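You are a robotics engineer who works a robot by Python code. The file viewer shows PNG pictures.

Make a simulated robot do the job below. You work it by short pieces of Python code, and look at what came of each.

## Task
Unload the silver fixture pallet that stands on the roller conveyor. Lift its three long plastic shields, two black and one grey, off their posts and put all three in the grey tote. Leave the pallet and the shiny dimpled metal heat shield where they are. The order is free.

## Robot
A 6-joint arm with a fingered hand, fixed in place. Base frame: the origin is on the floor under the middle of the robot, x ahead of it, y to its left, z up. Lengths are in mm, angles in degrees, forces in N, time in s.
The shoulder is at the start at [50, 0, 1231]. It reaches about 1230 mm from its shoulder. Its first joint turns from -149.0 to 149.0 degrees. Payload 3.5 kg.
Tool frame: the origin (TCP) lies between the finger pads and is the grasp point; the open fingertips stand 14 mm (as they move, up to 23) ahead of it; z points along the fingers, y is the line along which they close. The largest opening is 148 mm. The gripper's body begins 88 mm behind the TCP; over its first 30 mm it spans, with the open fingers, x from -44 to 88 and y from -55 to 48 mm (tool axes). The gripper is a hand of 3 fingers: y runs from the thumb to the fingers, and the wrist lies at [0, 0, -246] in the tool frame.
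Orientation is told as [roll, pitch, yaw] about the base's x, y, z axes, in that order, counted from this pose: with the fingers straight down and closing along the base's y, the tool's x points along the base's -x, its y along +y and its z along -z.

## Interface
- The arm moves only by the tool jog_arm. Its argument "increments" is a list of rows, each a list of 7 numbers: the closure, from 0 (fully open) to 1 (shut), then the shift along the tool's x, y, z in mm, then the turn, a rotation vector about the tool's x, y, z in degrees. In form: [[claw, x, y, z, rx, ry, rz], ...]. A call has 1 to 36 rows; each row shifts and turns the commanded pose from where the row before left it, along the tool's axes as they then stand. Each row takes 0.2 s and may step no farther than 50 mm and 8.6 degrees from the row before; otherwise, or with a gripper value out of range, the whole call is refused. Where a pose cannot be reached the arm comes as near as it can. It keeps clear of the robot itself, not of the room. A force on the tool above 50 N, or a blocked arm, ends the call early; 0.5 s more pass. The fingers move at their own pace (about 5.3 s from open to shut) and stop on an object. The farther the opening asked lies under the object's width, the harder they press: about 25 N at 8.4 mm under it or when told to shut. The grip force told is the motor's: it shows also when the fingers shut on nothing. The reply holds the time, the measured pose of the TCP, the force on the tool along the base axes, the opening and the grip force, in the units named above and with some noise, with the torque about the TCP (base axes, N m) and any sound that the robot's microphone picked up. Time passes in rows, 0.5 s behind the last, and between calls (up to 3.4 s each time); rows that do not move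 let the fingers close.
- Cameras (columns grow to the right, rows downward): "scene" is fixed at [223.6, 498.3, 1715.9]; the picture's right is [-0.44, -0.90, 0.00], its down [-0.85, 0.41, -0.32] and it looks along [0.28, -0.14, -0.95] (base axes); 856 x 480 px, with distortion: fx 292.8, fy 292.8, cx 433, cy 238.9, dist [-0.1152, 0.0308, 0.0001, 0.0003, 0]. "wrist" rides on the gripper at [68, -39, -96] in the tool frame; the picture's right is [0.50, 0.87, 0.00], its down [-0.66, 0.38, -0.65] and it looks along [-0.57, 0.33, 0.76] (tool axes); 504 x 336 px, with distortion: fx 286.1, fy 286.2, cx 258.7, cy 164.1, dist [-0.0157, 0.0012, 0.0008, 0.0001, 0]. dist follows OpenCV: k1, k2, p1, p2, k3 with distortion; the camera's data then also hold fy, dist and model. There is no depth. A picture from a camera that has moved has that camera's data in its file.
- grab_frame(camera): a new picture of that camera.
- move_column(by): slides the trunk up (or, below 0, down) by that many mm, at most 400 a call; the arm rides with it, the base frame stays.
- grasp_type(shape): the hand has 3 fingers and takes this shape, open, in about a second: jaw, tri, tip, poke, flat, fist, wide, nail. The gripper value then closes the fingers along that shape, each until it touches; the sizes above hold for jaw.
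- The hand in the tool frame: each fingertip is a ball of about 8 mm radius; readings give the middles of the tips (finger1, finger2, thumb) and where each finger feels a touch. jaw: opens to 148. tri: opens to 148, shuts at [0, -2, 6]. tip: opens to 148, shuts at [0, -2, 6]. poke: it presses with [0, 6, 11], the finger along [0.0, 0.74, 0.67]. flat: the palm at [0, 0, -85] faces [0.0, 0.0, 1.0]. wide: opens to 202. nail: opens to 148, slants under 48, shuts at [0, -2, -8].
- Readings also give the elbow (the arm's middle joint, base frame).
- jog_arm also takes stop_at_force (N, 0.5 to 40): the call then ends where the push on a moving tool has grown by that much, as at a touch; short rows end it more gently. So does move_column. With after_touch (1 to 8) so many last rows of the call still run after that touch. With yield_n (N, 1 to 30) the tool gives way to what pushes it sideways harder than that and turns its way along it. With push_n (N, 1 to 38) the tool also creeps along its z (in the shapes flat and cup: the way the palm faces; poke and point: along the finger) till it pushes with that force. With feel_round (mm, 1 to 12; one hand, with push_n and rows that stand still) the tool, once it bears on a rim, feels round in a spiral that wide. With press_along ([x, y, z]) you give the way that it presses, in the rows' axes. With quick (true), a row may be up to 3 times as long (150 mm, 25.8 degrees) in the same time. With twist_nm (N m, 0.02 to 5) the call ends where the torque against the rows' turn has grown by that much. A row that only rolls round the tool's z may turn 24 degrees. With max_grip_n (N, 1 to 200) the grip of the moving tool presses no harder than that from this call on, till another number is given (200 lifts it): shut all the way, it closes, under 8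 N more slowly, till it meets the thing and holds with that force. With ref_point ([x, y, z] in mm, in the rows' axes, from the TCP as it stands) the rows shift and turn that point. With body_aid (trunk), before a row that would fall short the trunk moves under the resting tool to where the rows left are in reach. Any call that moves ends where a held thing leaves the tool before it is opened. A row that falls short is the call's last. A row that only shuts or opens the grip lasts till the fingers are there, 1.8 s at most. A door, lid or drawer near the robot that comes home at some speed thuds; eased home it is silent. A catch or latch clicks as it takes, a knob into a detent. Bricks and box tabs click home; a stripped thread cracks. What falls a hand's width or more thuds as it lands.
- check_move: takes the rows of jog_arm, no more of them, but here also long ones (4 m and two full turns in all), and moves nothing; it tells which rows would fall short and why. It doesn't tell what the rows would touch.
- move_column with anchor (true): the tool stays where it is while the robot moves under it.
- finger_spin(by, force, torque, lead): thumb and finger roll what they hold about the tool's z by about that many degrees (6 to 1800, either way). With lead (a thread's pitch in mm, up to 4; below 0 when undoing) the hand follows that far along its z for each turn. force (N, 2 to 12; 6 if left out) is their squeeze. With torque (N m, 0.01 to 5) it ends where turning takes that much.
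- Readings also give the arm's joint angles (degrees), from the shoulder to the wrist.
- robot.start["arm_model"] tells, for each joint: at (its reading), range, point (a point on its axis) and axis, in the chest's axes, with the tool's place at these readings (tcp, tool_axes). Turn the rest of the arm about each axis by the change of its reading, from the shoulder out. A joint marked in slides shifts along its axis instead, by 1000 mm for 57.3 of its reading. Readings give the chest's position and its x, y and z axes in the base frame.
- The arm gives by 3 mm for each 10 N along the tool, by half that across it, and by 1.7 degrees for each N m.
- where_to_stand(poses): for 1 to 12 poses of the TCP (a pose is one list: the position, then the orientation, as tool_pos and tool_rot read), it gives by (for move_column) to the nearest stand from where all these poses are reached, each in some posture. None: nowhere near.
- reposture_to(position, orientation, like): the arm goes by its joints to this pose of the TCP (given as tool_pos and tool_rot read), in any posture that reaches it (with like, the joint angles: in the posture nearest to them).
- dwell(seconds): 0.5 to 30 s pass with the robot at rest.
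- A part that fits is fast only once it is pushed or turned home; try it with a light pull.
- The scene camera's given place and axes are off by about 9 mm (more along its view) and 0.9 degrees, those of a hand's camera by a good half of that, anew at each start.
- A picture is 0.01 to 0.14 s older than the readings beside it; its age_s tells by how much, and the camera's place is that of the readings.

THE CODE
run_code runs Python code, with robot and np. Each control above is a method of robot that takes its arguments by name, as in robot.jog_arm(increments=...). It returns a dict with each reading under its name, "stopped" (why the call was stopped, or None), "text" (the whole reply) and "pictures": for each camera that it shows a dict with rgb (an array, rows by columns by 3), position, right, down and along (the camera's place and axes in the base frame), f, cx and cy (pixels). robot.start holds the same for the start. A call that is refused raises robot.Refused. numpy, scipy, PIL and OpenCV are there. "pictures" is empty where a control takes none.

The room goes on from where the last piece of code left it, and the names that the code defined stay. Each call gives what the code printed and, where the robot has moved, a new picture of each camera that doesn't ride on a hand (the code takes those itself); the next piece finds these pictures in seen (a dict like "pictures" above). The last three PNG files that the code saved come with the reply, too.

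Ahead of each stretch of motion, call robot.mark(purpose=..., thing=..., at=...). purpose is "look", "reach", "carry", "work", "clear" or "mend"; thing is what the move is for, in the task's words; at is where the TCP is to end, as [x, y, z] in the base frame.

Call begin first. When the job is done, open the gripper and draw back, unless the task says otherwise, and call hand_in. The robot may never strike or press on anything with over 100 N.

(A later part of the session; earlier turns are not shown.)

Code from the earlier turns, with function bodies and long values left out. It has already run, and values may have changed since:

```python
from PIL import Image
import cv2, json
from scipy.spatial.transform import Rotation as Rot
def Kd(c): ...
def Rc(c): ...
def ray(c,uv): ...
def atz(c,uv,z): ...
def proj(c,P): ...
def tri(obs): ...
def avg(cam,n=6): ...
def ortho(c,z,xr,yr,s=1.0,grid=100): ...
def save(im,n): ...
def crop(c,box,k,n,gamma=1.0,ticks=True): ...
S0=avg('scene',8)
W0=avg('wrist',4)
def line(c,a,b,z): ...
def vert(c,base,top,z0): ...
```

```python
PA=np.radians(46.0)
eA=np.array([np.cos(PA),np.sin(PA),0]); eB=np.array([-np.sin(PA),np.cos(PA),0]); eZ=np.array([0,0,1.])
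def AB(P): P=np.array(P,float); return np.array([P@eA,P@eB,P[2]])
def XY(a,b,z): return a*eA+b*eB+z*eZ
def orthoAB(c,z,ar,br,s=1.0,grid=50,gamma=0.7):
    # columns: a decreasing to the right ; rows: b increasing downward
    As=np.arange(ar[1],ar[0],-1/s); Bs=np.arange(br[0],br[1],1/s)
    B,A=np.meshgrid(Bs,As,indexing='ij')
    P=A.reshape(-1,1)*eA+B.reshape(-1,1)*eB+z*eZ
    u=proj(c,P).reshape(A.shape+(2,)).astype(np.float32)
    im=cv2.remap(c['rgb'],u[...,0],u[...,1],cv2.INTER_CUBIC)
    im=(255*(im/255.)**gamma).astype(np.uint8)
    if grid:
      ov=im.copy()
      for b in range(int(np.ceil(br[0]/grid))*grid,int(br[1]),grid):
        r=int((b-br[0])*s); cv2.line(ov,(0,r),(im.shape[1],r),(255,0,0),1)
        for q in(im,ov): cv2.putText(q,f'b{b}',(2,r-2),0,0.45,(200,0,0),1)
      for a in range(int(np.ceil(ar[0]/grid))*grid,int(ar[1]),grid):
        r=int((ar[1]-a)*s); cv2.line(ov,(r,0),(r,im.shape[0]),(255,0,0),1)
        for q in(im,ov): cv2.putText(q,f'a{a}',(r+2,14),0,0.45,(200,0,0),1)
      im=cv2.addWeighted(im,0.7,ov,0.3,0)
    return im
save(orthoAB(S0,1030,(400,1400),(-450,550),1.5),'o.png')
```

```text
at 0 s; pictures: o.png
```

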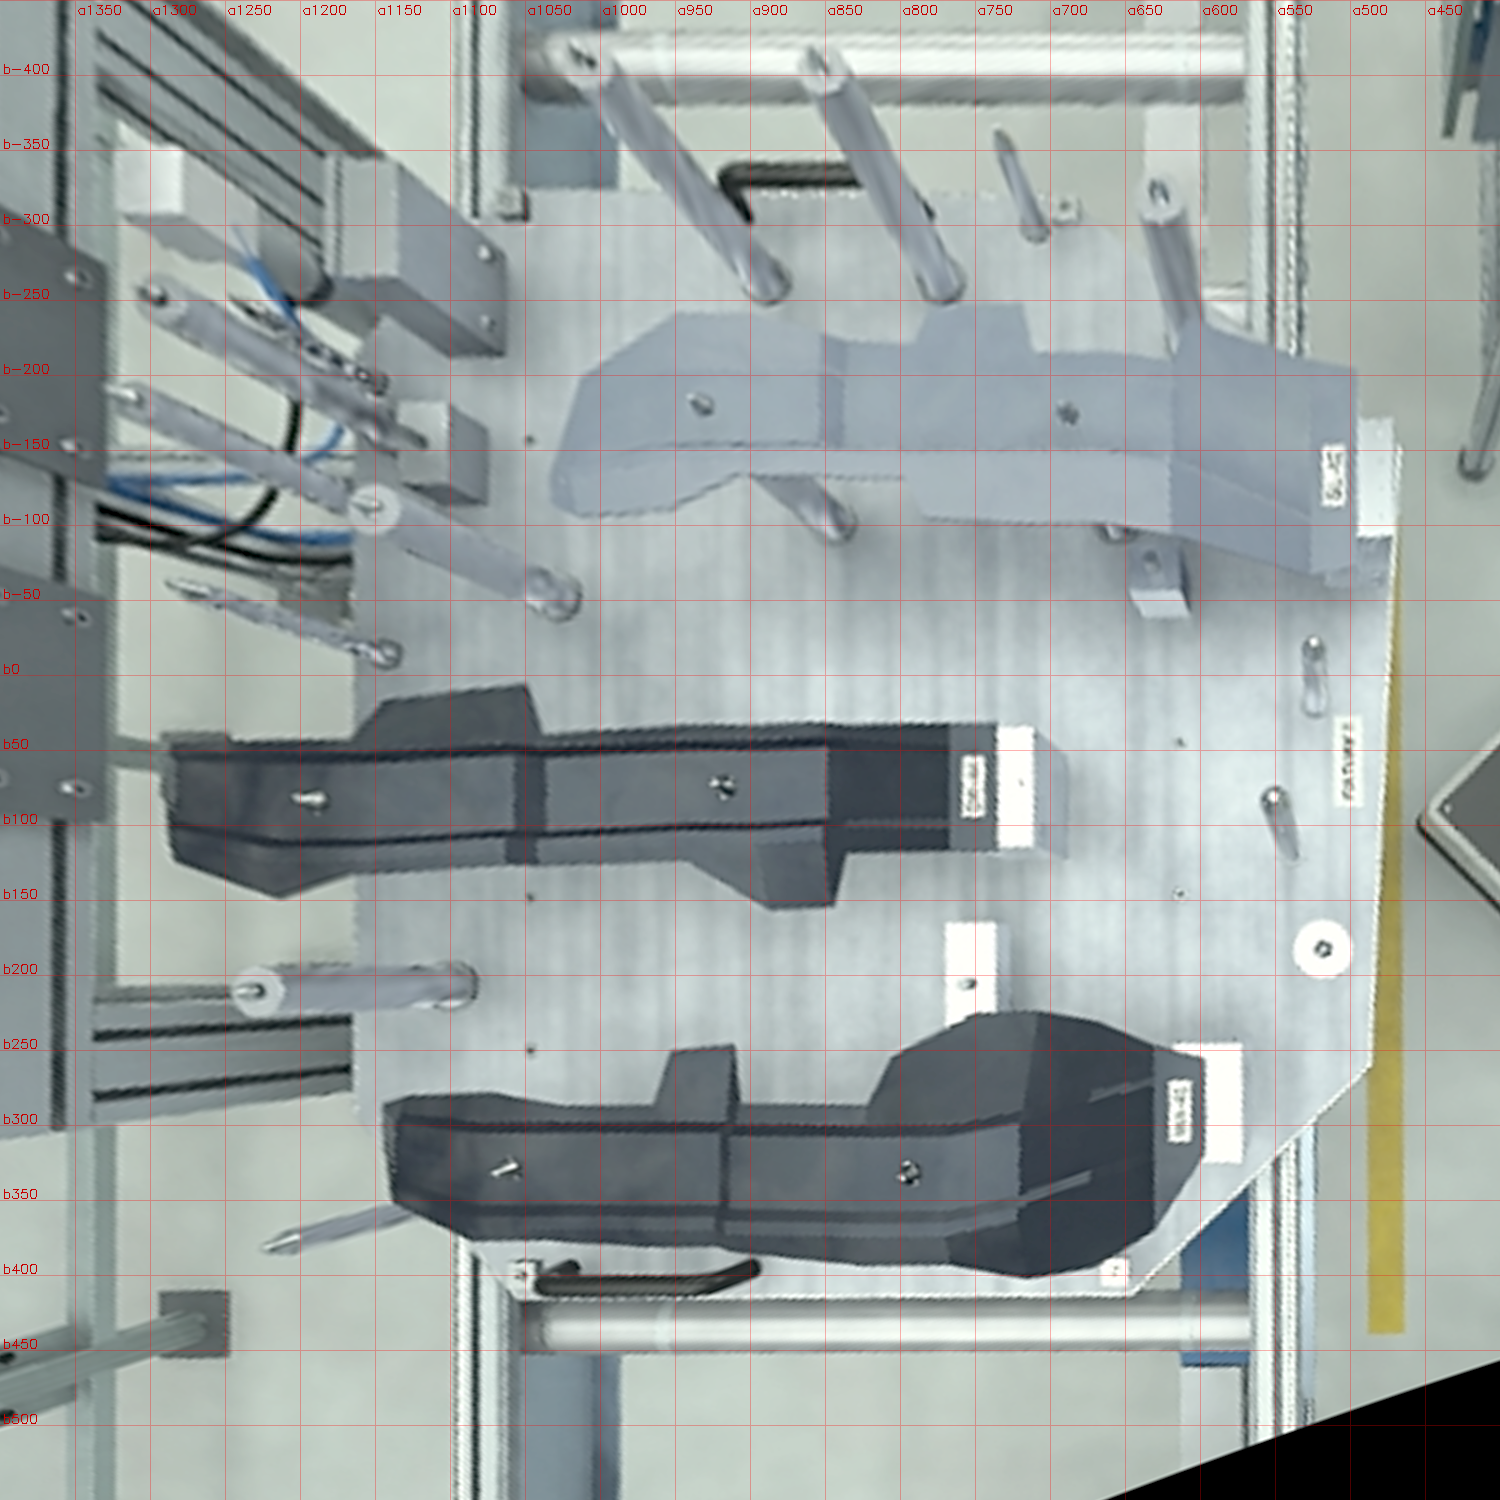

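```python
R0=np.diag([-1.,1,-1])
def Rof(rpy): return Rot.from_euler('xyz',rpy,degrees=True).as_matrix()@R0
def rpy_of(R): return Rot.from_matrix(R@R0.T).as_euler('xyz',degrees=True)
def state(n=4):
    rs=[robot.grab_frame(camera='wrist') for _ in range(n)]
    if 'tool_pos' not in rs[0]: return None
    return np.mean([r['tool_pos'] for r in rs],0), Rot.from_matrix([Rof(r['tool_rot']) for r in rs]).mean().as_matrix()
print(robot.grab_frame(camera='wrist')['text'])
def rows_from(poses,claws):
    rows=[]
    for i in range(1,len(poses)):
        (p0,Ra),(p1,Rb)=poses[i-1],poses[i]
        c=claws if np.isscalar(claws) else claws[i-1]
        rows.append([float(c)]+list(map(float,Ra.T@(p1-p0)))+list(map(float,Rot.from_matrix(Ra.T@Rb).as_rotvec(degrees=True))))
    return rows
def ease(n,ramp=0.25):
    t=(np.arange(n)+.5)/n; v=np.minimum(1,np.minimum(t,1-t)/ramp); v=np.sin(v*np.pi/2)
    return np.r_[0,np.cumsum(v)/v.sum()]
def show(r):
    print({k:r.get(k) for k in('stopped','time_s','tool_pos','tool_rot','wrist_force','ft_torque','opening','gripper_force','fingertips','joint angles','trunk travel left (down, up)')})
for dz in (5,10,20,30,40,-10,-20,-30):
    print(dz,robot.check_move(increments=[[0,0,0,dz,0,0,0]])['text'])
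for th in (0,20,30,40,50):
    R=Rot.from_rotvec(-np.radians(th)*eA).as_matrix()@Rof([0,0,-134])
    print(th,R[:,2].round(2),robot.where_to_stand(poses=[[730,-880,900]+list(rpy_of(R))])['text'])
crop(S0,(480,90,700,260),7,'leg.png',0.8)
```

```text
taken
5 would fall short: row 1 (row 1: the arm can't take that pose from this posture; short by 5.0 mm and 0.0 degrees; no clear posture reaches the last pose from here; with body_aid the robot looks for a place from which the rows are in reach)
fingertips at the last pose, as now bent (base frame): [[810.0, -24.0, 974.0], [952.0, -24.0, 974.0], [881.0, -147.0, 974.0]]
10 would fall short: row 1 (row 1: the arm can't take that pose from this posture; short by 10.0 mm and 0.0 degrees; no clear posture reaches the last pose from here; with body_aid the robot looks for a place from which the rows are in reach)
fingertips at the last pose, as now bent (base frame): [[810.0, -24.0, 969.0], [952.0, -24.0, 969.0], [881.0, -147.0, 969.0]]
20 would fall short: row 1 (row 1: the arm can't take that pose from this posture; short by 20.0 mm and 0.0 degrees; no clear posture reaches the last pose from here; with body_aid the robot looks for a place from which the rows are in reach)
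fingertips at the last pose, as now bent (base frame): [[810.0, -24.0, 959.0], [952.0, -24.0, 959.0], [881.0, -147.0, 959.0]]
30 would fall short: row 1 (row 1: the arm can't take that pose from this posture; short by 29.0 mm and 0.0 degrees; no clear posture reaches the last pose from here; with body_aid the robot looks for a place from which the rows are in reach)
fingertips at the last pose, as now bent (base frame): [[810.0, -24.0, 949.0], [952.0, -24.0, 949.0], [881.0, -147.0, 949.0]]
40 would fall short: row 1 (row 1: the arm can't take that pose from this posture; short by 39.0 mm and 0.0 degrees; no clear posture reaches the last pose from here; with body_aid the robot looks for a place from which the rows are in reach)
fingertips at the last pose, as now bent (base frame): [[810.0, -24.0, 939.0], [952.0, -24.0, 939.0], [881.0, -147.0, 939.0]]
-10 would fall short: row 1 (row 1: the arm can't take that pose from this posture; short by 10.0 mm and 0.0 degrees; no clear posture reaches the last pose from here; with body_aid the robot looks for a place from which the rows are in reach)
fingertips at the last pose, as now bent (base frame): [[810.0, -24.0, 989.0], [952.0, -24.0, 989.0], [881.0, -147.0, 989.0]]
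-20 would fall short: row 1 (row 1: the arm can't take that pose from this posture; short by 20.0 mm and 0.0 degrees; no clear posture reaches the last pose from here; with body_aid the robot looks for a place from which the rows are in reach)
fingertips at the last pose, as now bent (base frame): [[810.0, -24.0, 999.0], [952.0, -24.0, 999.0], [881.0, -147.0, 999.0]]
-30 would fall short: row 1 (row 1: the arm can't take that pose from this posture; short by 31.0 mm and 0.0 degrees; no clear posture reaches the last pose from here; with body_aid the robot looks for a place from which the rows are in reach)
fingertips at the last pose, as now bent (base frame): [[810.0, -24.0, 1009.0], [952.0, -24.0, 1009.0], [881.0, -147.0, 1009.0]]
0 [ 0.  0. -1.] by: None
20 [ 0.25 -0.24 -0.94] by: None
30 [ 0.36 -0.35 -0.87] by: None
40 [ 0.46 -0.45 -0.77] by: None
50 [ 0.55 -0.53 -0.64] by: None
at 0 s; pictures: scene, leg.png
```

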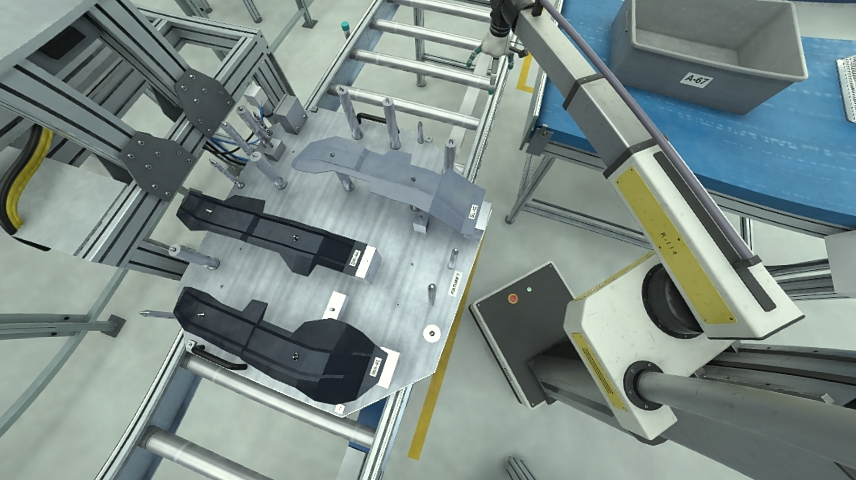

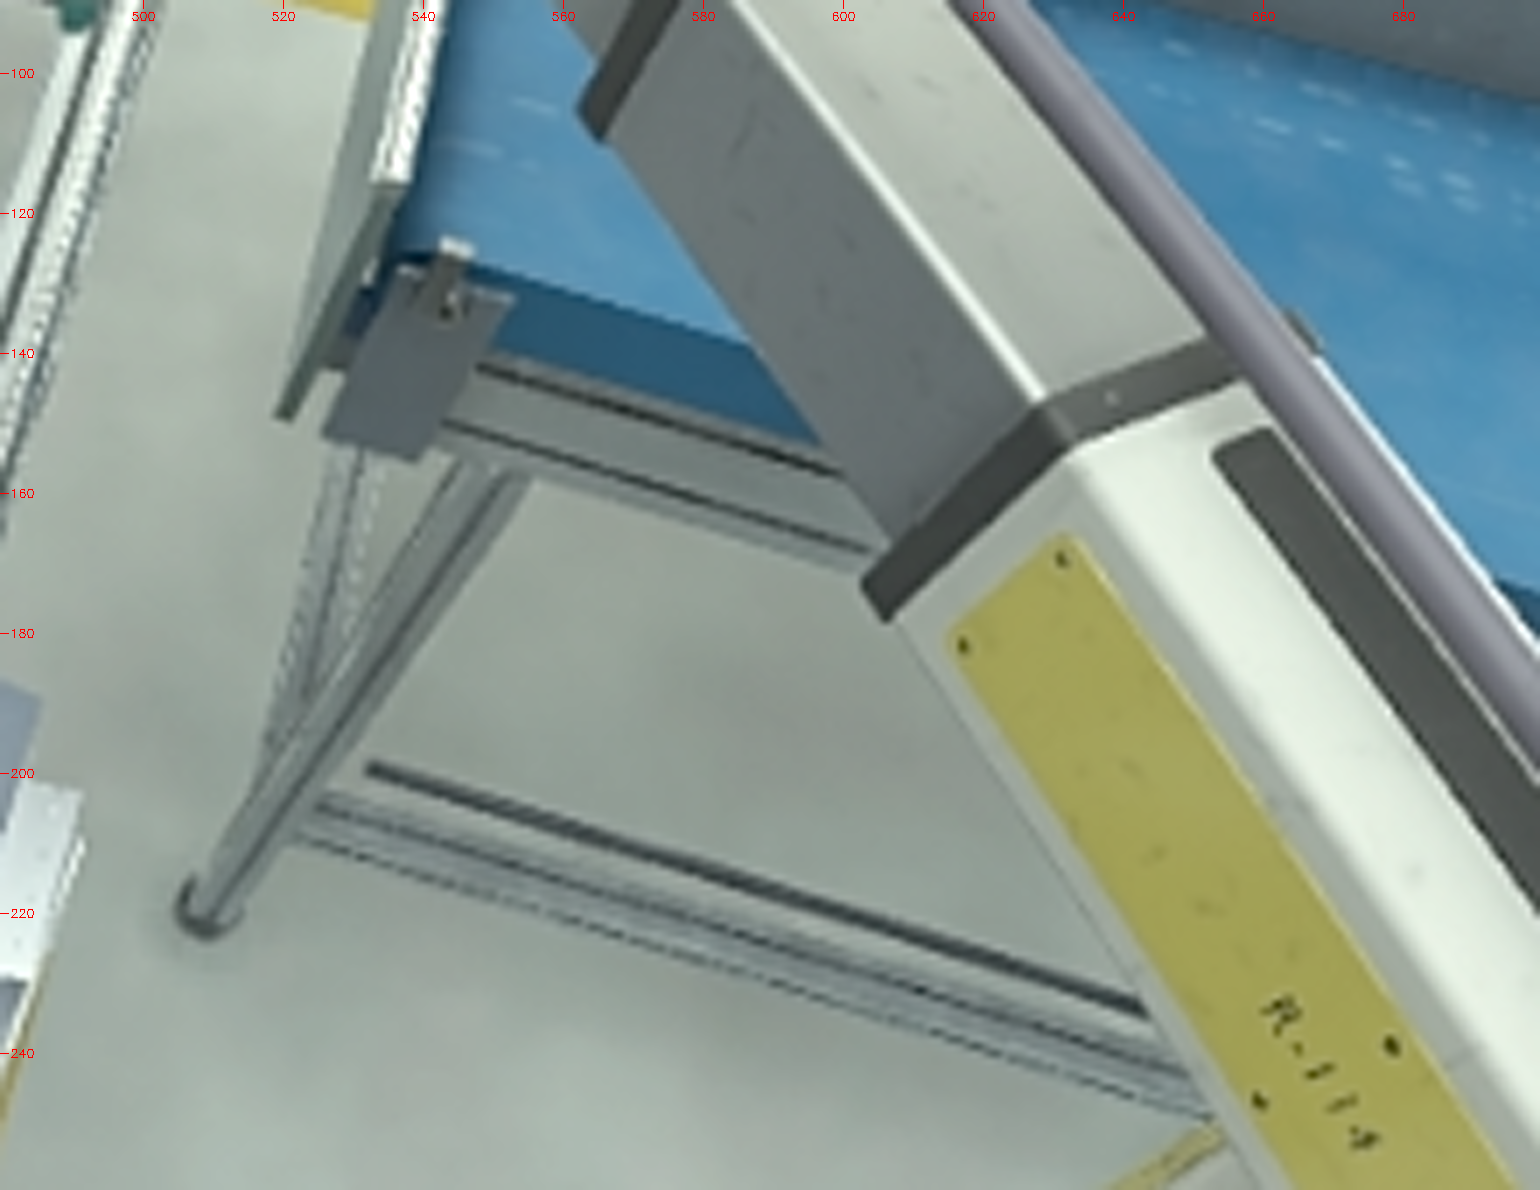

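```python
LT=245.7
def cur(r): return np.array(r['tool_pos'],float),Rof(r['tool_rot'])
def ik(p,R):
    w=p-LT*R[:,2]; d=w[:2]-[50,0]; az=np.arctan2(d[1],d[0]); rad=np.hypot(*d)
    Rl=Rot.from_euler('z',-az).as_matrix()@R@R0.T
    e=Rot.from_matrix(Rl).as_euler('XYZ',degrees=True)
    return dict(q1=round(-np.degrees(az),1),rad=round(rad,1),wz=round(w[2],1),q5=round(e[0],1),q6=round(-90-e[1],1),q7=round((-90-e[2]+180)%360-180,1))
print(ik(*cur(robot.start)))
G1=XY(765,-165,1185)
robot.mark(purpose='reach',thing='grey shield',at=list(map(float,XY(765,-165,1020))))
r=robot.move_column(by=200); show(r)
r=robot.grasp_type(shape='wide'); show(r)
r1=r; S1=avg('scene'); W1=avg('wrist',4)
p0=np.array([881.1,-64.8,r['tool_pos'][2]]); G1[2]=p0[2]
ts=ease(20)
poses=[(p0+(G1-p0)*t,Rof([0,0,-134*t])) for t in ts]
rows=rows_from(poses,0.0)
print(np.abs(rows).max(0)); print(robot.check_move(increments=rows)['text'])
crop(W1,(0,0,504,336),2,'w.png')
```

```text
{'q1': np.float64(4.5), 'rad': np.float64(834.8), 'wz': np.float64(1231.0), 'q5': np.float64(-0.1), 'q6': np.float64(-90.1), 'q7': np.float64(-94.5)}
{'stopped': None, 'time_s': 2.8, 'tool_pos': [881.7, -63.7, 1184.7], 'tool_rot': [-0.1, 0.1, 0.0], 'wrist_force': [0.4, 0.8, 0.3], 'ft_torque': [0.0, -0.04, -0.02], 'opening': 147.8, 'gripper_force': 0.1, 'fingertips': [[70.5, 40.9, 5.9], [-70.7, 41.3, 6.5], [-0.1, -82.3, 6.1]], 'joint angles': [4.4, 0.0, 9.3, 13.2, 0.0, -90.0, -94.4], 'trunk travel left (down, up)': [-946.0, 24.0]}
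{'stopped': None, 'time_s': 3.7, 'tool_pos': [881.6, -63.8, 1184.7], 'tool_rot': [-0.1, 0.1, 0.0], 'wrist_force': [-0.2, -0.2, -0.5], 'ft_torque': [0.01, -0.03, 0.04], 'opening': 202.1, 'gripper_force': 0.1, 'fingertips': [[95.2, 55.1, -11.2], [-94.7, 55.5, -10.8], [-0.4, -109.6, -14.5]], 'joint angles': [4.4, 0.0, 9.3, 13.2, 0.0, -90.0, -94.4], 'trunk travel left (down, up)': [-946.0, 24.0]}
[ 0.         33.60985185 24.3777629   0.          0.          0.
  8.17449336]
would fall short: row 16 (row 16: the arm can't take that pose from this posture; short by 23.0 mm and 5.0 degrees; another posture of the arm reaches the last pose; with body_aid the robot looks for a place from which the rows are in reach)
fingertips at the last pose, as now bent (base frame): [[755.0, 466.0, 1196.0], [624.0, 329.0, 1196.0], [571.0, 511.0, 1199.0]]
at 4 s; pictures: scene, w.png
```

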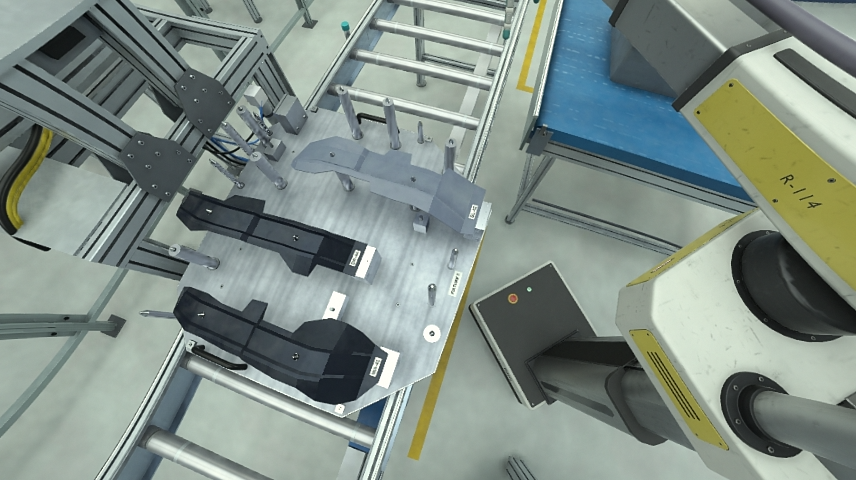

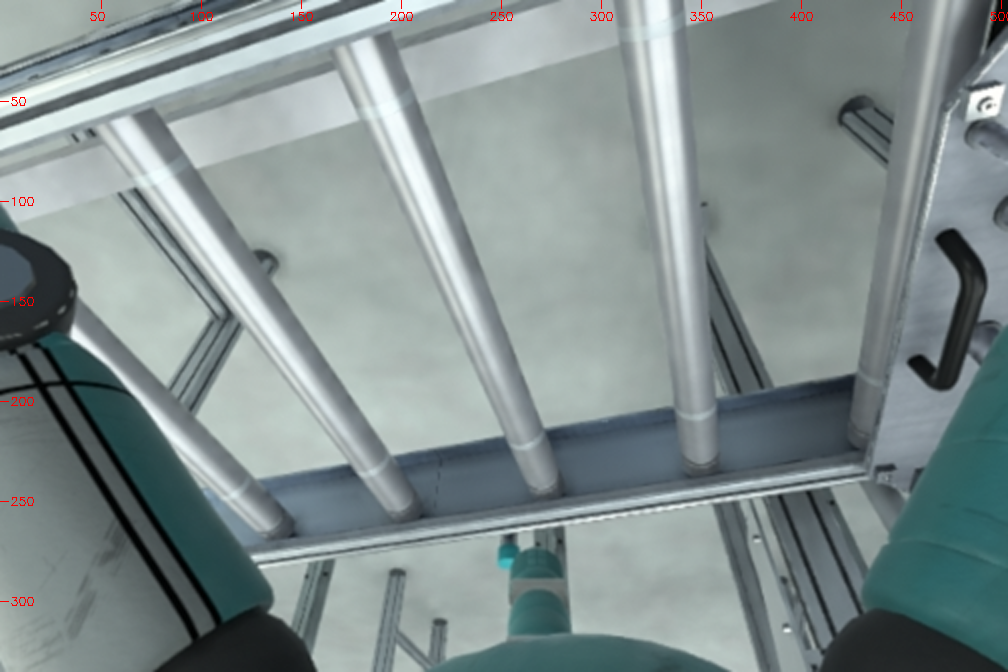

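```python
for i,(p,R) in enumerate(poses): print(i,{k:float(v) for k,v in ik(p,R).items()})
for n,yw in ((30,-134),(36,-134),(20,-120),(20,-100),(16,46)):
    ts=ease(n); ps=[(p0+(G1-p0)*t,Rof([0,0,yw*t])) for t in ts]
    print(n,yw,robot.check_move(increments=rows_from(ps,0.0))['text'])
print(tri([(S0,(428.5,138.5)),(W1,(492,51))]))
print(tri([(S0,(314,108.5)),(W1,(442,236))]))
print(tri([(S0,(345,25)),(W1,(254,277))]))
```

```text
0 {'q1': 4.5, 'rad': 833.6, 'wz': 1430.4, 'q5': -0.0, 'q6': -90.0, 'q7': -94.5}
1 {'q1': 4.1, 'rad': 831.1, 'wz': 1430.4, 'q5': -0.0, 'q6': -90.0, 'q7': -92.9}
2 {'q1': 3.2, 'rad': 823.8, 'wz': 1430.4, 'q5': -0.0, 'q6': -90.0, 'q7': -88.2}
3 {'q1': 1.7, 'rad': 812.9, 'wz': 1430.4, 'q5': -0.0, 'q6': -90.0, 'q7': -81.0}
4 {'q1': -0.2, 'rad': 800.0, 'wz': 1430.4, 'q5': -0.0, 'q6': -90.0, 'q7': -71.8}
5 {'q1': -2.4, 'rad': 786.7, 'wz': 1430.4, 'q5': -0.0, 'q6': -90.0, 'q7': -61.5}
6 {'q1': -4.7, 'rad': 774.6, 'wz': 1430.4, 'q5': -0.0, 'q6': -90.0, 'q7': -51.0}
7 {'q1': -7.1, 'rad': 763.7, 'wz': 1430.4, 'q5': -0.0, 'q6': -90.0, 'q7': -40.5}
8 {'q1': -9.5, 'rad': 754.1, 'wz': 1430.4, 'q5': -0.0, 'q6': -90.0, 'q7': -29.9}
9 {'q1': -12.0, 'rad': 746.0, 'wz': 1430.4, 'q5': -0.0, 'q6': -90.0, 'q7': -19.2}
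10 {'q1': -14.5, 'rad': 739.2, 'wz': 1430.4, 'q5': -0.0, 'q6': -90.0, 'q7': -8.5}
11 {'q1': -17.1, 'rad': 734.0, 'wz': 1430.4, 'q5': -0.0, 'q6': -90.0, 'q7': 2.3}
12 {'q1': -19.7, 'rad': 730.3, 'wz': 1430.4, 'q5': -0.0, 'q6': -90.0, 'q7': 13.1}
13 {'q1': -22.4, 'rad': 728.1, 'wz': 1430.4, 'q5': -0.0, 'q6': -90.0, 'q7': 23.9}
14 {'q1': -25.0, 'rad': 727.5, 'wz': 1430.4, 'q5': -0.0, 'q6': -90.0, 'q7': 34.7}
15 {'q1': -27.7, 'rad': 728.4, 'wz': 1430.4, 'q5': -0.0, 'q6': -90.0, 'q7': 45.5}
16 {'q1': -30.3, 'rad': 730.8, 'wz': 1430.4, 'q5': -0.0, 'q6': -90.0, 'q7': 56.2}
17 {'q1': -32.6, 'rad': 734.3, 'wz': 1430.4, 'q5': -0.0, 'q6': -90.0, 'q7': 65.8}
18 {'q1': -34.4, 'rad': 737.9, 'wz': 1430.4, 'q5': -0.0, 'q6': -90.0, 'q7': 73.4}
19 {'q1': -35.6, 'rad': 740.6, 'wz': 1430.4, 'q5': -0.0, 'q6': -90.0, 'q7': 78.3}
20 {'q1': -36.0, 'rad': 741.6, 'wz': 1430.4, 'q5': -0.0, 'q6': -90.0, 'q7': 80.0}
30 -134 would fall short: row 16 (row 16: the arm can't take that pose from this posture; short by 12.0 mm and 3.0 degrees; another posture of the arm reaches the last pose; with body_aid the robot looks for a place from which the rows are in reach)
fingertips at the last pose, as now bent (base frame): [[755.0, 466.0, 1196.0], [623.0, 329.0, 1196.0], [571.0, 512.0, 1199.0]]
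36 -134 every row is in reach
fingertips at the last pose, as now bent (base frame): [[756.0, 466.0, 1196.0], [623.0, 329.0, 1196.0], [572.0, 512.0, 1199.0]]
20 -120 would fall short: row 16 (row 16: the arm can't take that pose from this posture; short by 23.0 mm and 5.0 degrees; another posture of the arm reaches the last pose; with body_aid the robot looks for a place from which the rows are in reach)
fingertips at the last pose, as now bent (base frame): [[745.0, 490.0, 1196.0], [650.0, 326.0, 1196.0], [556.0, 490.0, 1199.0]]
20 -100 would fall short: row 16 (row 16: the arm can't take that pose from this posture; short by 23.0 mm and 4.0 degrees; another posture of the arm reaches the last pose; with body_aid the robot looks for a place from which the rows are in reach)
fingertips at the last pose, as now bent (base frame): [[721.0, 520.0, 1196.0], [688.0, 333.0, 1196.0], [543.0, 455.0, 1199.0]]
16 46 every row is in reach
fingertips at the last pose, as now bent (base frame): [[545.0, 406.0, 1196.0], [677.0, 542.0, 1196.0], [729.0, 360.0, 1199.0]]
(array([781.24467523, 235.32594253, 902.74436818]), [array([2.6, 2. ]), array([-1.5,  8.5])])
(array([1092.82375605,  549.35795316,  895.11743647]), [array([1.7, 2.6]), array([-0.5,  4.5])])
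(array([1535.20506137,  292.55656716,  861.32971507]), [array([0.7, 2.5]), array([-1. ,  3.3])])
at 4 s; pictures: scene
```

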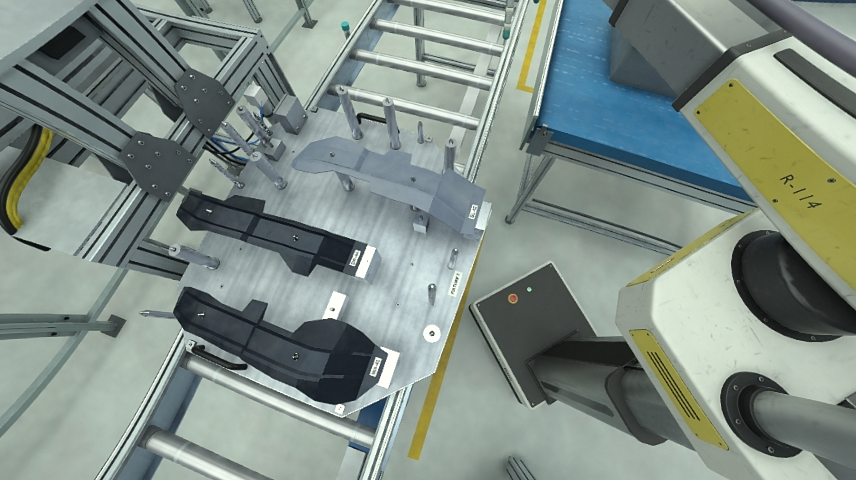

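```python
for n in (20,21,22,23,24,26,28,32,34):
    ts=ease(n); ps=[(p0+(G1-p0)*t,Rof([0,0,-134*t])) for t in ts]
    print(n,robot.check_move(increments=rows_from(ps,0.0))['text'][:150])
ts=ease(20); ps=[(p0+(G1-p0)*t,Rof([0,0,-134*t])) for t in ts]
rw=rows_from(ps,0.0)
for k in (15,16,17): print(k,robot.check_move(increments=rw[:k])['text'][:150])
print(robot.check_move(increments=rows_from([ps[0],ps[-1]],0.0)))
print(robot.check_move(increments=[[0]*7]*3+rw)['text'][:150])
for dz in(-1,-.5,.5,1):
    print(dz,robot.check_move(increments=[[0,0,0,dz,0,0,0]]+rw)['text'][:150])
```

```text
20 would fall short: row 16 (row 16: the arm can't take that pose from this posture; short by 23.0 mm and 5.0 degrees; another posture of the arm reaches
21 would fall short: row 16 (row 16: the arm can't take that pose from this posture; short by 23.0 mm and 5.0 degrees; another posture of the arm reaches
22 would fall short: row 16 (row 16: the arm can't take that pose from this posture; short by 22.0 mm and 5.0 degrees; another posture of the arm reaches
23 would fall short: row 16 (row 16: the arm can't take that pose from this posture; short by 21.0 mm and 5.0 degrees; another posture of the arm reaches
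24 would fall short: row 16 (row 16: the arm can't take that pose from this posture; short by 10.0 mm and 2.0 degrees; another posture of the arm reaches
26 would fall short: row 16 (row 16: the arm can't take that pose from this posture; short by 9.0 mm and 2.0 degrees; another posture of the arm reaches 
28 would fall short: row 16 (row 16: the arm can't take that pose from this posture; short by 13.0 mm and 3.0 degrees; another posture of the arm reaches
32 every row is in reach
fingertips at the last pose, as now bent (base frame): [[755.0, 466.0, 1196.0], [623.0, 329.0, 1196.0], [571.0, 511.0, 1199.0]]
34 every row is in reach
fingertips at the last pose, as now bent (base frame): [[755.0, 466.0, 1196.0], [623.0, 329.0, 1196.0], [571.0, 511.0, 1199.0]]
15 every row is in reach
fingertips at the last pose, as now bent (base frame): [[777.0, 412.0, 1196.0], [718.0, 231.0, 1196.0], [591.0, 371.0, 1199.0]]
16 would fall short: row 16 (row 16: the arm can't take that pose from this posture; short by 23.0 mm and 5.0 degrees; another posture of the arm reaches
17 would fall short: row 16 (row 16: the arm can't take that pose from this posture; short by 23.0 mm and 5.0 degrees; another posture of the arm reaches
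{'stopped': None, 'text': "would fall short: row 1 (row 1: the arm can't take that pose from this posture; short by 24.0 mm and 6.0 degrees; another posture of the arm reaches the last pose; with body_aid the robot looks for a place from which the rows are in reach)\nfingertips at the last pose, as now bent (base frame): [[756.0, 466.0, 1196.0], [624.0, 329.0, 1196.0], [572.0, 511.0, 1199.0]]", 'would fall short': "row 1 (row 1: the arm can't take that pose from this posture; short by 24.0 mm and 6.0 degrees; another posture of the arm reaches the last pose; with body_aid the robot looks for a place from which the rows are in reach)", 'fingertips at the last pose, as now bent (base frame)': [[756.0, 466.0, 1196.0], [624.0, 329.0, 1196.0], [572.0, 511.0, 1199.0]], 'pictures': {}}
would fall short: row 16 (row 16: the arm can't take that pose from this posture; short by 24.0 mm and 5.0 degrees; another posture of the arm reaches
-1 would fall short: row 14 (row 14: the arm can't take that pose from this posture; short by 21.0 mm and 5.0 degrees; another posture of the arm reaches
-0.5 would fall short: row 14 (row 14: the arm can't take that pose from this posture; short by 11.0 mm and 3.0 degrees; another posture of the arm reaches
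0.5 would fall short: row 16 (row 16: the arm can't take that pose from this posture; short by 12.0 mm and 3.0 degrees; another posture of the arm reaches
1 every row is in reach
fingertips at the last pose, as now bent (base frame): [[755.0, 466.0, 1195.0], [624.0, 329.0, 1195.0], [571.0, 511.0, 1198.0]]
at 4 s; pictures: scene
```

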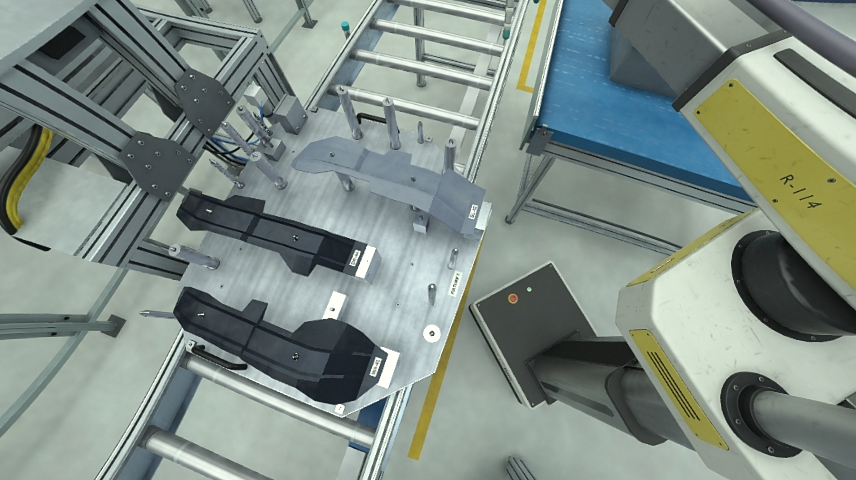

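```python
FK='fingertips at the last pose, as now bent (base frame)'
def true_start(r,claw):
    f=lambda x,y,z: np.array(robot.check_move(increments=[[claw,x,y,z,0,0,0]])[FK],float)
    xp,xm,yp,ym=f(2000,0,0),f(-2000,0,0),f(0,2000,0),f(0,-2000,0)
    ex=(xp-xm).mean(0);ey=(yp-ym).mean(0);ex/=np.linalg.norm(ex);ey/=np.linalg.norm(ey)
    U,_,V=np.linalg.svd(np.c_[ex,ey,np.cross(ex,ey)]);R=U@V
    c=(xp+xm+yp+ym).mean(0)/4
    return c-R@np.mean(r['fingertips'],0),R
import time
t0=time.time(); pS,RS=true_start(r,0.0); print(pS,rpy_of(RS),time.time()-t0)
G1[2]=pS[2]
ts=ease(20)
poses=[(pS,RS)]+[(pS+(G1-pS)*t,Rof([0,0,-134*t])) for t in ts[1:]]
rows=rows_from(poses,0.0)
ck=robot.check_move(increments=rows); print(ck['text'])
if 'every row' in ck['text']:
    r=robot.jog_arm(increments=rows); show(r)
    r2=r; S2=avg('scene'); W2=avg('wrist',4)
    crop(W2,(0,0,504,336),3,'w.png')
```

```text
Traceback (most recent call last):
  File "code10", line 11, in <module>
    t0=time.time(); pS,RS=true_start(r,0.0); print(pS,rpy_of(RS),time.time()-t0)
                          ~~~~~~~~~~^^^^^^^
  File "code10", line 5, in true_start
    xp,xm,yp,ym=f(2000,0,0),f(-2000,0,0),f(0,2000,0),f(0,-2000,0)
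                ~^^^^^^^^^^
  File "code10", line 4, in <lambda>
    f=lambda x,y,z: np.array(robot.check_move(increments=[[claw,x,y,z,0,0,0]])[FK],float)
                             ~~~~~~~~~~~~~~~~^^^^^^^^^^^^^^^^^^^^^^^^^^^^^^^^^
Refused: 2000 is not a number from -1500 to 1500
at 4 s; pictures: none, as the robot has not moved
```

```python
def true_start(r,claw):
    f=lambda x,y,z: np.array(robot.check_move(increments=[[claw,x,y,z,0,0,0]])[FK],float)
    xp,xm,yp,ym=f(1490,0,0),f(-1490,0,0),f(0,1490,0),f(0,-1490,0)
    ex=(xp-xm).mean(0);ey=(yp-ym).mean(0);ex/=np.linalg.norm(ex);ey/=np.linalg.norm(ey)
    U,_,V=np.linalg.svd(np.c_[ex,ey,np.cross(ex,ey)]);R=U@V
    c=(xp+xm+yp+ym).mean(0)/4
    return c-R@np.mean(r['fingertips'],0),R
import time
t0=time.time(); pS,RS=true_start(r,0.0); print(pS,rpy_of(RS),time.time()-t0)
G1[2]=pS[2]
ts=ease(20)
poses=[(pS,RS)]+[(pS+(G1-pS)*t,Rof([0,0,-134*t])) for t in ts[1:]]
rows=rows_from(poses,0.0)
ck=robot.check_move(increments=rows); print(ck['text'])
if 'every row' in ck['text']:
    r=robot.jog_arm(increments=rows); show(r)
    r2=r; S2=avg('scene'); W2=avg('wrist',4)
    crop(W2,(0,0,504,336),3,'w.png')
```

```text
[ 881.03333333  -65.         1184.83333333] [0. 0. 0.] 2.298137664794922
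would fall short: row 16 (row 16: the arm can't take that pose from this posture; short by 23.0 mm and 5.0 degrees; another posture of the arm reaches the last pose; with body_aid the robot looks for a place from which the rows are in reach)
fingertips at the last pose, as now bent (base frame): [[755.0, 466.0, 1196.0], [624.0, 329.0, 1196.0], [571.0, 511.0, 1199.0]]
at 4 s; pictures: scene
```

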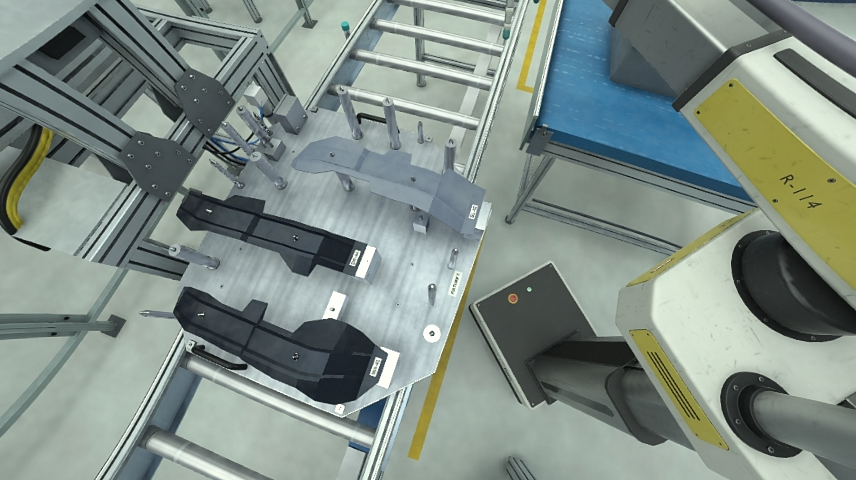

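```python
CMD=[np.array([881.,-65,1185]),Rof([0,0,0])]
def plan(poses,claws,dzs=(0,0.7,-0.7,1.2,-1.2,0.3,-0.3,2,-2)):
    for dz in dzs:
        ps=[tuple(CMD)]+[(p-dz*eZ,R) for p,R in poses]
        rows=rows_from(ps,claws); ck=robot.check_move(increments=rows)
        if 'every row' in ck['text']:
            print('dz',dz,'rows',len(rows),'max step',np.linalg.norm(np.array(rows)[:,1:4],axis=1).max().round(1),np.linalg.norm(np.array(rows)[:,4:],axis=1).max().round(1)); return rows,ps[-1]
    print(ck['text']); return None,None
def run(rows,end,**kw):
    global r
    r=robot.jog_arm(increments=rows,**kw); CMD[0],CMD[1]=end[0].copy(),end[1].copy(); print(r['text']); return r
def col(by,**kw):
    global r
    r=robot.move_column(by=float(by),**kw); CMD[0]=CMD[0]+by*eZ; print(r['text']); return r
G1[2]=1185
poses=[(CMD[0]+(G1-CMD[0])*t,Rof([0,0,-134*t])) for t in ease(20)[1:]]
rows,end=plan(poses,0.0,dzs=(1,0.8,1.2))
if rows:
    run(rows,end)
    r2=r; S2=avg('scene'); W2=avg('wrist',4)
    crop(W2,(0,0,504,336),3,'w.png')
```

```text
dz 1 rows 20 max step 33.6 8.2
time_s: 8.2
tool_pos: [649.8, 436.0, 1185.5]
tool_rot: [0.2, -0.1, -134.0]
wrist_force: [-0.2, 0.7, -0.3]
ft_torque: [0.02, 0.02, 0.03]
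opening: 200.3
gripper_force: 0.0
shape: wide
fingertips: [[93.9, 54.7, -10.4], [-94.2, 53.6, -11.5], [-0.4, -109.6, -14.5]]
joint angles: [-36.1, 0.0, 7.0, 10.3, -0.2, -90.0, 80.1]
elbow: [566.3, 378.3, 1431.9]
joints allow a turn about the tool's z of: [0.0, 0.0]
trunk travel left (down, up): [-946.0, 24.0]
chest position: [0.9, -0.6, 1430.0]
chest axes: [[1.0, 0.0, 0.0], [0.0, 1.0, -0.0001], [0.0, 0.0001, 1.0]]
at 8 s; pictures: scene, w.png
```

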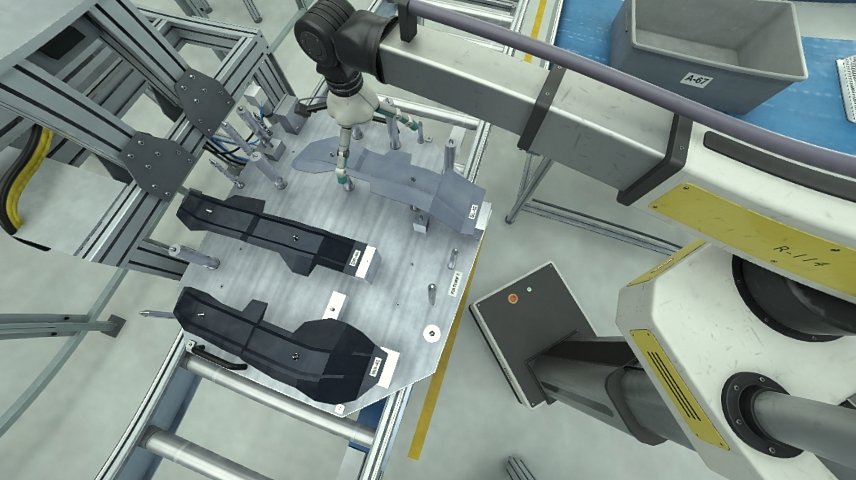

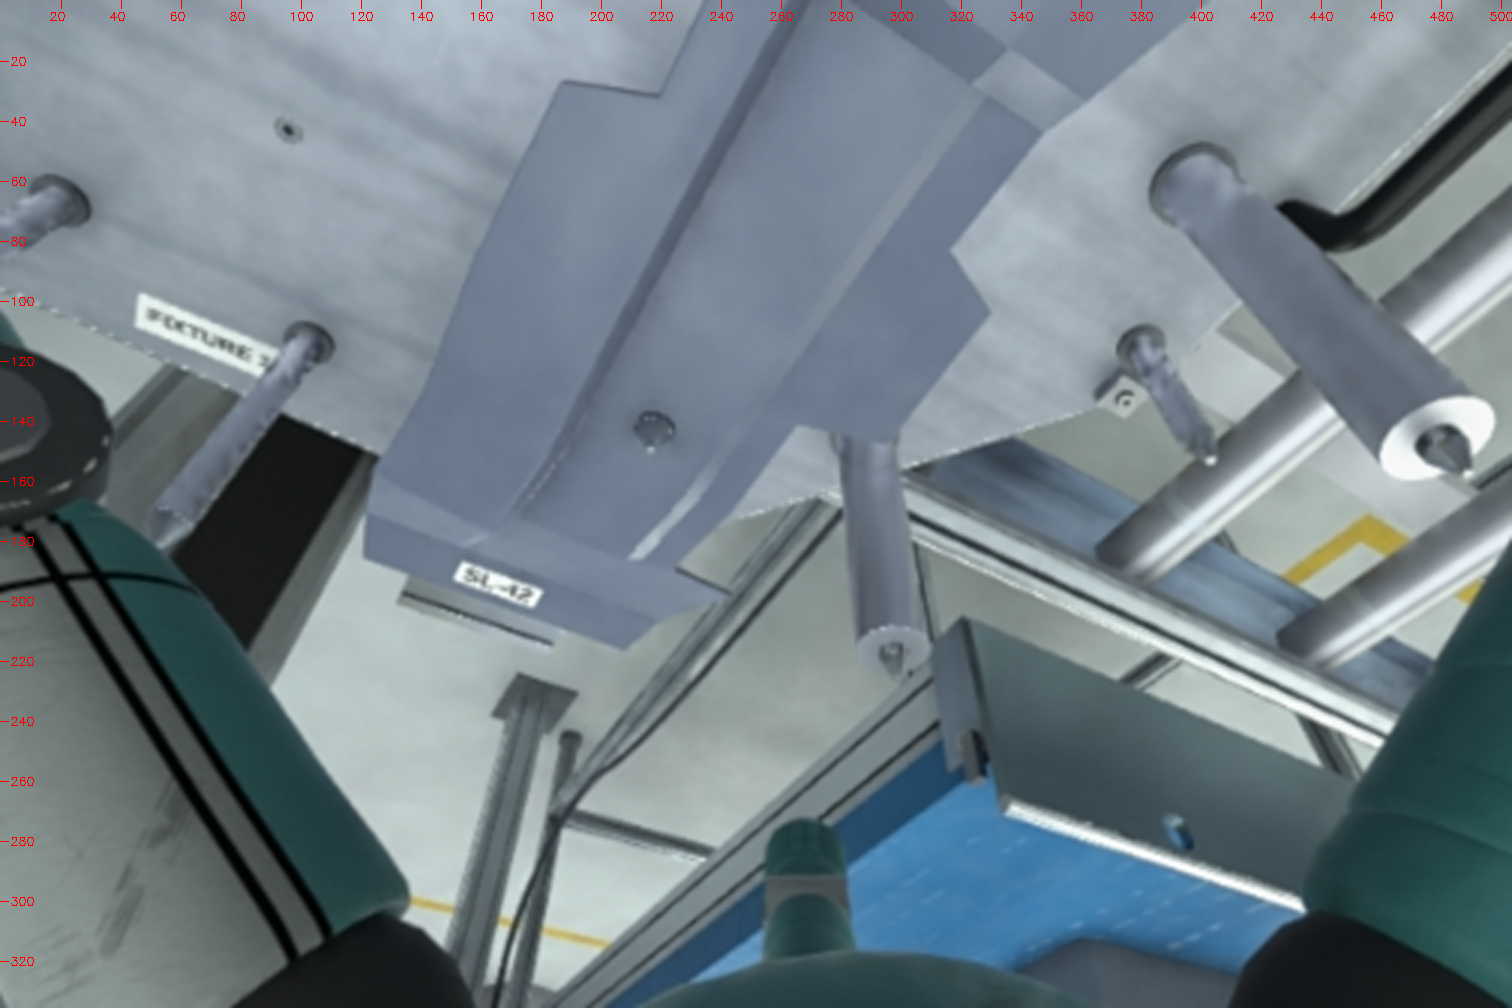

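```python
p,R=cur(r2)
T=p+np.array(r2['fingertips'])@R.T
print(T,proj(S2,T),proj(W2,T))
p,R=cur(robot.start); T=p+np.array(robot.start['fingertips'])@R.T; print(proj(S0,T),proj(W0,T))
p,R=cur(r1); T=p+np.array(r1['fingertips'])@R.T; print(proj(S1,T),proj(W1,T))
crop(S2,(310,85,440,200),10,'h2.png')
crop(S0,(450,30,540,105),12,'h0.png')
crop(S1,(480,0,680,130),7,'h1.png')
```

```text
[[ 754.36269542  465.58683771 1195.92697281]
 [ 622.90495291  331.0473904  1197.35142099]
 [ 570.66368225  511.89924192 1199.6180129 ]] [[344.88674192 106.62504134]
 [422.21963657 125.80889631]
 [352.51478126 175.80678229]] [[589.92419051  39.45092142]
 [261.37972997 297.10353887]
 [-71.69350711  41.52067188]]
[[497.81054936  92.07781824]
 [476.83667061  64.92265172]
 [517.44314276  67.74154525]] [[445.31086293  56.0895223 ]
 [253.44704144 247.57319242]
 [ 49.57238654  54.66427651]]
[[513.44416419  38.11913409]
 [477.67530137  -1.51942164]
 [544.10427883   1.91685916]] [[594.5524529   34.31206316]
 [260.0399573  296.33072686]
 [-84.28388576  40.01707254]]
at 8 s; pictures: h2.png, h0.png, h1.png
```

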